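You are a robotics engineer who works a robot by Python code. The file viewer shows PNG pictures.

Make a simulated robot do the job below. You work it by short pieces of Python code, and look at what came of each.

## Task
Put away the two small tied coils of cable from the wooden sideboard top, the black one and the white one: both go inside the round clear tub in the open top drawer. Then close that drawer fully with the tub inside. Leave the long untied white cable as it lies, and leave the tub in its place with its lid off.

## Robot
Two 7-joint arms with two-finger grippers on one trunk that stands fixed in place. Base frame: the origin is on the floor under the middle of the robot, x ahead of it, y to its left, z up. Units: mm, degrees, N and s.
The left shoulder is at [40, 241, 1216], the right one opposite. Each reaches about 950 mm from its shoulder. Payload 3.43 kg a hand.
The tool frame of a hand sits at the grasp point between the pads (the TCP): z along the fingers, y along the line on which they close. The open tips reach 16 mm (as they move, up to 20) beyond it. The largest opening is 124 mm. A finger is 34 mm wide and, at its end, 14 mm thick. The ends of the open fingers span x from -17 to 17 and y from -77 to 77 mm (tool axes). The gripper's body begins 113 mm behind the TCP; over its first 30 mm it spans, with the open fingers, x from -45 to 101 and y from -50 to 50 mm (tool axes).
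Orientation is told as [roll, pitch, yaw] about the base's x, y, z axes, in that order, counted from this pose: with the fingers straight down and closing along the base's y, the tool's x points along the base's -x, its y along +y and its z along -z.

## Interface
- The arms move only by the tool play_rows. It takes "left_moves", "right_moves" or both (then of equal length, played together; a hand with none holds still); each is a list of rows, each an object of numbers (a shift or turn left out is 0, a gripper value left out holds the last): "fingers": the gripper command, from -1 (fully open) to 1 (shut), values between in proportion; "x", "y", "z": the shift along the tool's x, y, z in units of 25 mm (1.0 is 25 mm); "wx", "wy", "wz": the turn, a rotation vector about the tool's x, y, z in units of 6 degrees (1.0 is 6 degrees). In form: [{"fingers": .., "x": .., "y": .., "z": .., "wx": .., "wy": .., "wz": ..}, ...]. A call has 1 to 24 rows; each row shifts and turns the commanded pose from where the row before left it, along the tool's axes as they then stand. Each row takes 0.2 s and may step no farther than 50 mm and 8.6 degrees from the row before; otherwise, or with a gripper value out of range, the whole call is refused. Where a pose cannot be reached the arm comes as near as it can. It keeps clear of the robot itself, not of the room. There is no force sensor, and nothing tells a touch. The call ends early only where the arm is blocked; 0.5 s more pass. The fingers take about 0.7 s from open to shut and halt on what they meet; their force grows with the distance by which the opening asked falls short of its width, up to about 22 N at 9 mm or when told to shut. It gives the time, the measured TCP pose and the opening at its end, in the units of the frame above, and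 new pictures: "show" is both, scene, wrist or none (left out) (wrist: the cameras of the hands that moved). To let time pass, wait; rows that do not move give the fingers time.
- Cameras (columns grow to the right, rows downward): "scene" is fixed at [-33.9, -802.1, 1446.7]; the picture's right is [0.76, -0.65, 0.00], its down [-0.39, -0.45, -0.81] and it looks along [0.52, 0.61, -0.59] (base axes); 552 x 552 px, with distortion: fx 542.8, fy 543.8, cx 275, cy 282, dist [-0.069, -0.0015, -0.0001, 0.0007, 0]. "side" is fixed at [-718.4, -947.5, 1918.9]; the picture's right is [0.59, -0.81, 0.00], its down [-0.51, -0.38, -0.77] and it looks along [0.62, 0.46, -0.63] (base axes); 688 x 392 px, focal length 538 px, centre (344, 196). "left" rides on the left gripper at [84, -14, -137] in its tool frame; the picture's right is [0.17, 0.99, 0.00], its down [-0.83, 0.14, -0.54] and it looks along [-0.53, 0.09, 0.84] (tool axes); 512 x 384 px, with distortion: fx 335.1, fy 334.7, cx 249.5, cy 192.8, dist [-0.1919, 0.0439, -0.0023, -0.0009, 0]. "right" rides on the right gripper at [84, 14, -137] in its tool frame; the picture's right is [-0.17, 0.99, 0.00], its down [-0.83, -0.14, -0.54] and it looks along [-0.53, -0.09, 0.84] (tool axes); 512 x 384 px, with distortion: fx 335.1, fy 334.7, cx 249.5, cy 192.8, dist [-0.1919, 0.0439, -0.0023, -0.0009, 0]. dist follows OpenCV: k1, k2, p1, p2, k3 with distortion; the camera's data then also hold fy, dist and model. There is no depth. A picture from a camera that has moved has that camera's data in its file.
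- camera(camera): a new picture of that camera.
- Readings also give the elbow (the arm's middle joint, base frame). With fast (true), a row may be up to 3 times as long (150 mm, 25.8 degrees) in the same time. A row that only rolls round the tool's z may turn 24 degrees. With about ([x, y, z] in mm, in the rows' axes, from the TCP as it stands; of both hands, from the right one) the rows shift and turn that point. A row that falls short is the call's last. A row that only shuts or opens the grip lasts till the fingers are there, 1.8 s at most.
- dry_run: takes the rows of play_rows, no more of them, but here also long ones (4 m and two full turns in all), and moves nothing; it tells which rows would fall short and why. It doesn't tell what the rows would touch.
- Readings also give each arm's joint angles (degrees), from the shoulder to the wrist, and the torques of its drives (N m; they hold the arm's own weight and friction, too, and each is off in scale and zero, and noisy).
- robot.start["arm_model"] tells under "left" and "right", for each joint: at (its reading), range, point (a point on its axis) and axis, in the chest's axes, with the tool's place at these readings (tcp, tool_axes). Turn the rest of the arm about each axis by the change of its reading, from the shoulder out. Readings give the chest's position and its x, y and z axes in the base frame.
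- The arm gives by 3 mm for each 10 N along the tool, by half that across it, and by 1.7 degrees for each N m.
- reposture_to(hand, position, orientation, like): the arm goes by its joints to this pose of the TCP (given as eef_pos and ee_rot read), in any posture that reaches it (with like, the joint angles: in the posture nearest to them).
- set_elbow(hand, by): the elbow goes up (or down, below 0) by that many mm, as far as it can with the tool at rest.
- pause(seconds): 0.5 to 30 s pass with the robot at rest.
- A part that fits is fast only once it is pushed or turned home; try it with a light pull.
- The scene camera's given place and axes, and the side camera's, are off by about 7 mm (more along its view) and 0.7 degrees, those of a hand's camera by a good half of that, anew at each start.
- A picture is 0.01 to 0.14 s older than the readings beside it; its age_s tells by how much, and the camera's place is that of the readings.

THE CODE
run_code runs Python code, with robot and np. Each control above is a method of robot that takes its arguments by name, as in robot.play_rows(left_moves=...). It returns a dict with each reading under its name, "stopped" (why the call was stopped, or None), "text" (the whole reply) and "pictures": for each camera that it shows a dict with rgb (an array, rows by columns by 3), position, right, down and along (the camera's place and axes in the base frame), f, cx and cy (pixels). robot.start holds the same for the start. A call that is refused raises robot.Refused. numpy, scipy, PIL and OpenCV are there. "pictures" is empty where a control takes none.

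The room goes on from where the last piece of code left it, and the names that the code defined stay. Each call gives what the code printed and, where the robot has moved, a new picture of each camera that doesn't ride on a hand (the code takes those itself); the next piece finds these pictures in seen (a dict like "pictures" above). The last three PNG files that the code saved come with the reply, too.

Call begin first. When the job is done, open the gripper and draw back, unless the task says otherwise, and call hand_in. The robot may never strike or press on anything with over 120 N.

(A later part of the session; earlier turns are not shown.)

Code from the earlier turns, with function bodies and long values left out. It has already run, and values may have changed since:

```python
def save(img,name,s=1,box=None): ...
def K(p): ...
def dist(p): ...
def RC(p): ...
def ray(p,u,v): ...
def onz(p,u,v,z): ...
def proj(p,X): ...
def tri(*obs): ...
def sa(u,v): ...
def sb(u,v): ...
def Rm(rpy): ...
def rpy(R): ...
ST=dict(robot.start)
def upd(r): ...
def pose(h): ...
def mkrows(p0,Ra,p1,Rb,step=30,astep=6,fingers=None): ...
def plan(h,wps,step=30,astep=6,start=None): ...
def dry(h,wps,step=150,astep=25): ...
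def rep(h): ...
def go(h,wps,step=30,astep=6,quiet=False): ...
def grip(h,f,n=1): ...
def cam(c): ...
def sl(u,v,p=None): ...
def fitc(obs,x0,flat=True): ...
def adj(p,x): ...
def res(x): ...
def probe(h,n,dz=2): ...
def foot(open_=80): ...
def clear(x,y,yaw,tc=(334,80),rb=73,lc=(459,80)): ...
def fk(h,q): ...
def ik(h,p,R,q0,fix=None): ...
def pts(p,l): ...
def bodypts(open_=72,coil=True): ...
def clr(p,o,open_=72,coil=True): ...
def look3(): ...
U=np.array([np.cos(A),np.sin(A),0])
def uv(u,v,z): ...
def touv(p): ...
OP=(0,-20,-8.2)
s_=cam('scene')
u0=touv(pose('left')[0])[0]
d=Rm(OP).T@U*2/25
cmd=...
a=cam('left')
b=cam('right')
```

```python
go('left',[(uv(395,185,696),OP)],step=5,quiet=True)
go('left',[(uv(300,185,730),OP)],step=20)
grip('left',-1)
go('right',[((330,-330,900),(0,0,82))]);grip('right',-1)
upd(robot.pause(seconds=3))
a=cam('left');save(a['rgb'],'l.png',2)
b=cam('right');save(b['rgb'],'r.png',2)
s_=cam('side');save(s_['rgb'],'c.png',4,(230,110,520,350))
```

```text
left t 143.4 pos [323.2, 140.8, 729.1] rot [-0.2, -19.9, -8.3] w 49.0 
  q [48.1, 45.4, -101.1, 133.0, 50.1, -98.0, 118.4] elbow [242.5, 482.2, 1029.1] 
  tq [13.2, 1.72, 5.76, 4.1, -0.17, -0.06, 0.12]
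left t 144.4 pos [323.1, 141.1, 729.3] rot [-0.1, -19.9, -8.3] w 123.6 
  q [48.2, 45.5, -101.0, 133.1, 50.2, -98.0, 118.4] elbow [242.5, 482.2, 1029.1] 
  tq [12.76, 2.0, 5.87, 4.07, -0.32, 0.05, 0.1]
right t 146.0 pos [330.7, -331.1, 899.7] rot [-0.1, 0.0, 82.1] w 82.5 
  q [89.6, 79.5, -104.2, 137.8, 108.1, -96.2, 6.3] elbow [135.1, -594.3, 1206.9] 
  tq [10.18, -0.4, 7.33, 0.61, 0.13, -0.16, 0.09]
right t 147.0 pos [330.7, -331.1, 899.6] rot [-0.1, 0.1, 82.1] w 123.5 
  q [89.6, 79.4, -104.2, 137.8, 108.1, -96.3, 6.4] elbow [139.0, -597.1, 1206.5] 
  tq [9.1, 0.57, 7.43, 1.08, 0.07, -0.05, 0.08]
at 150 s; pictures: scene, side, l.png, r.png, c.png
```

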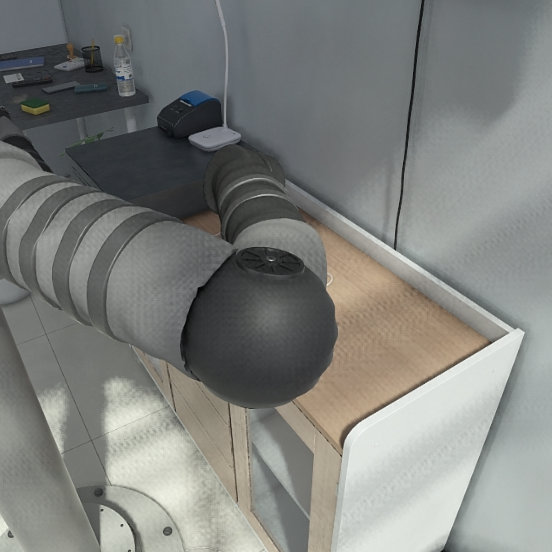

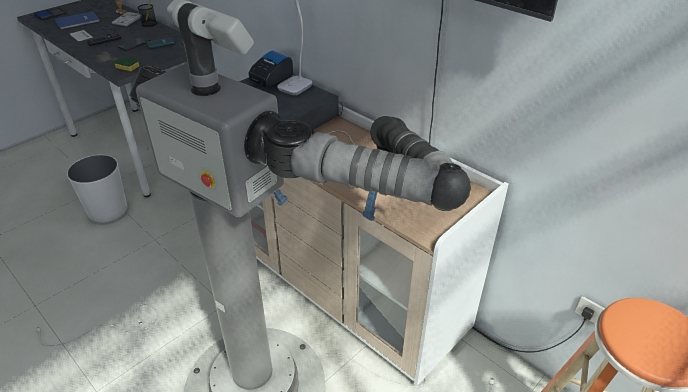

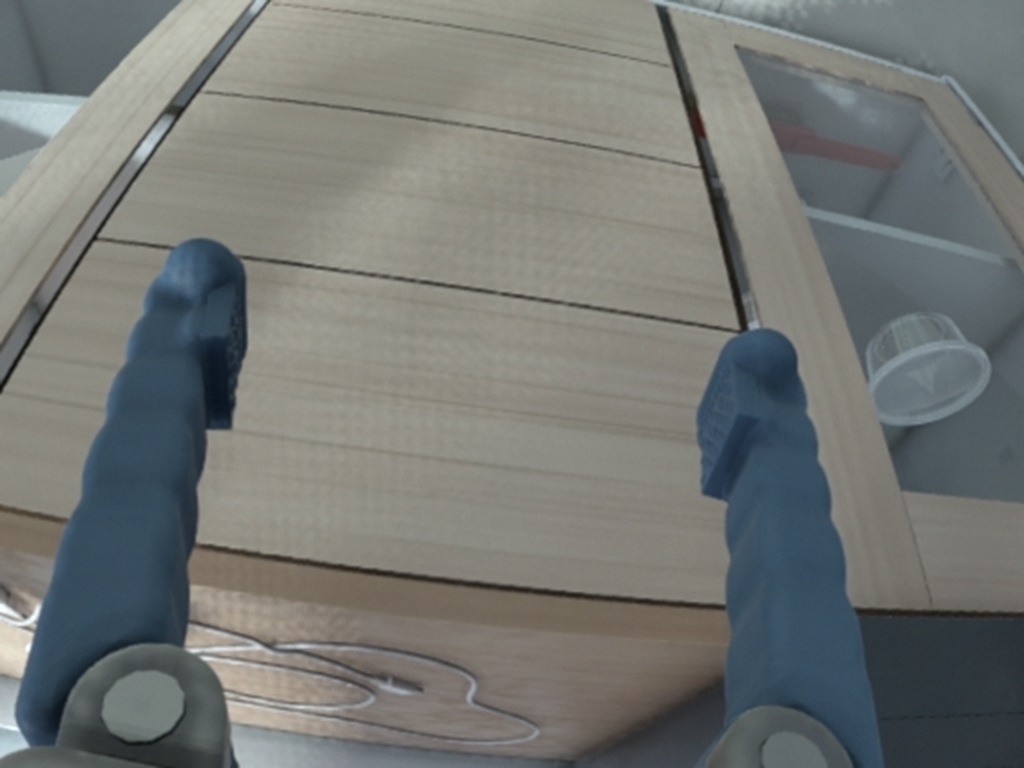

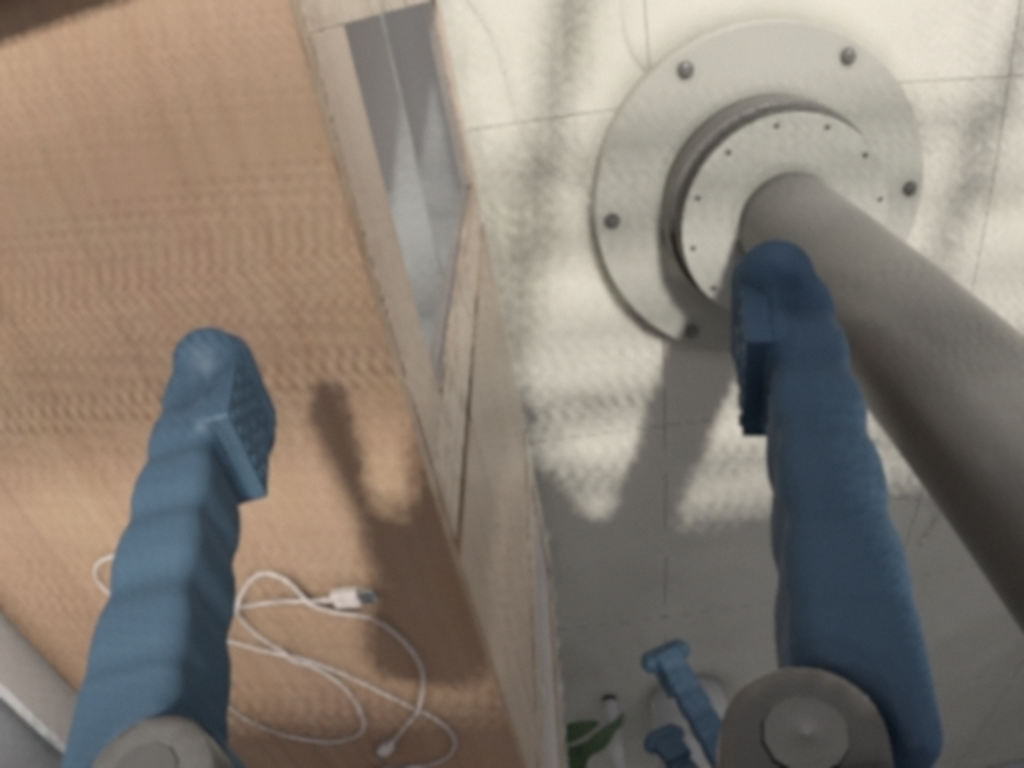

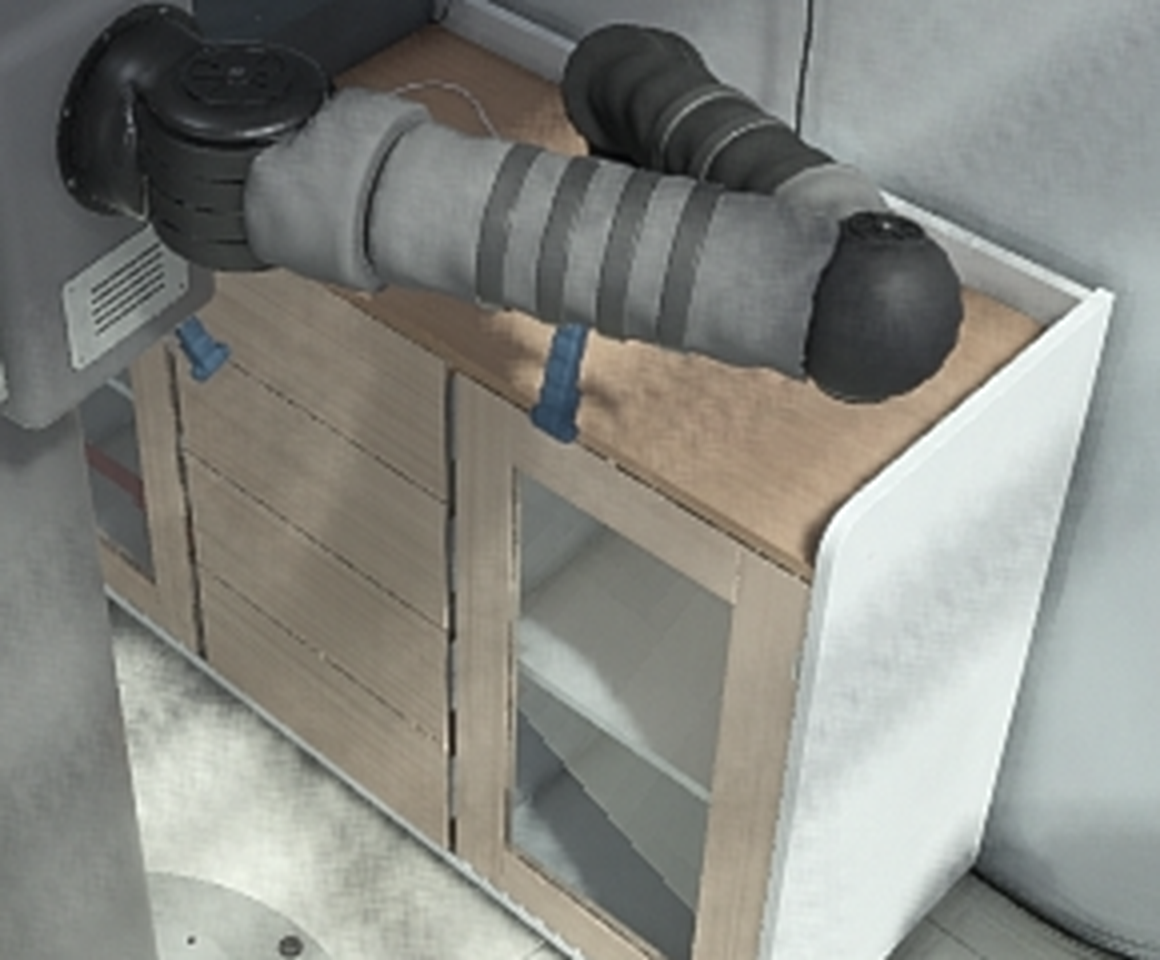

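Request:
hand_in()

```text
Handed in.
```

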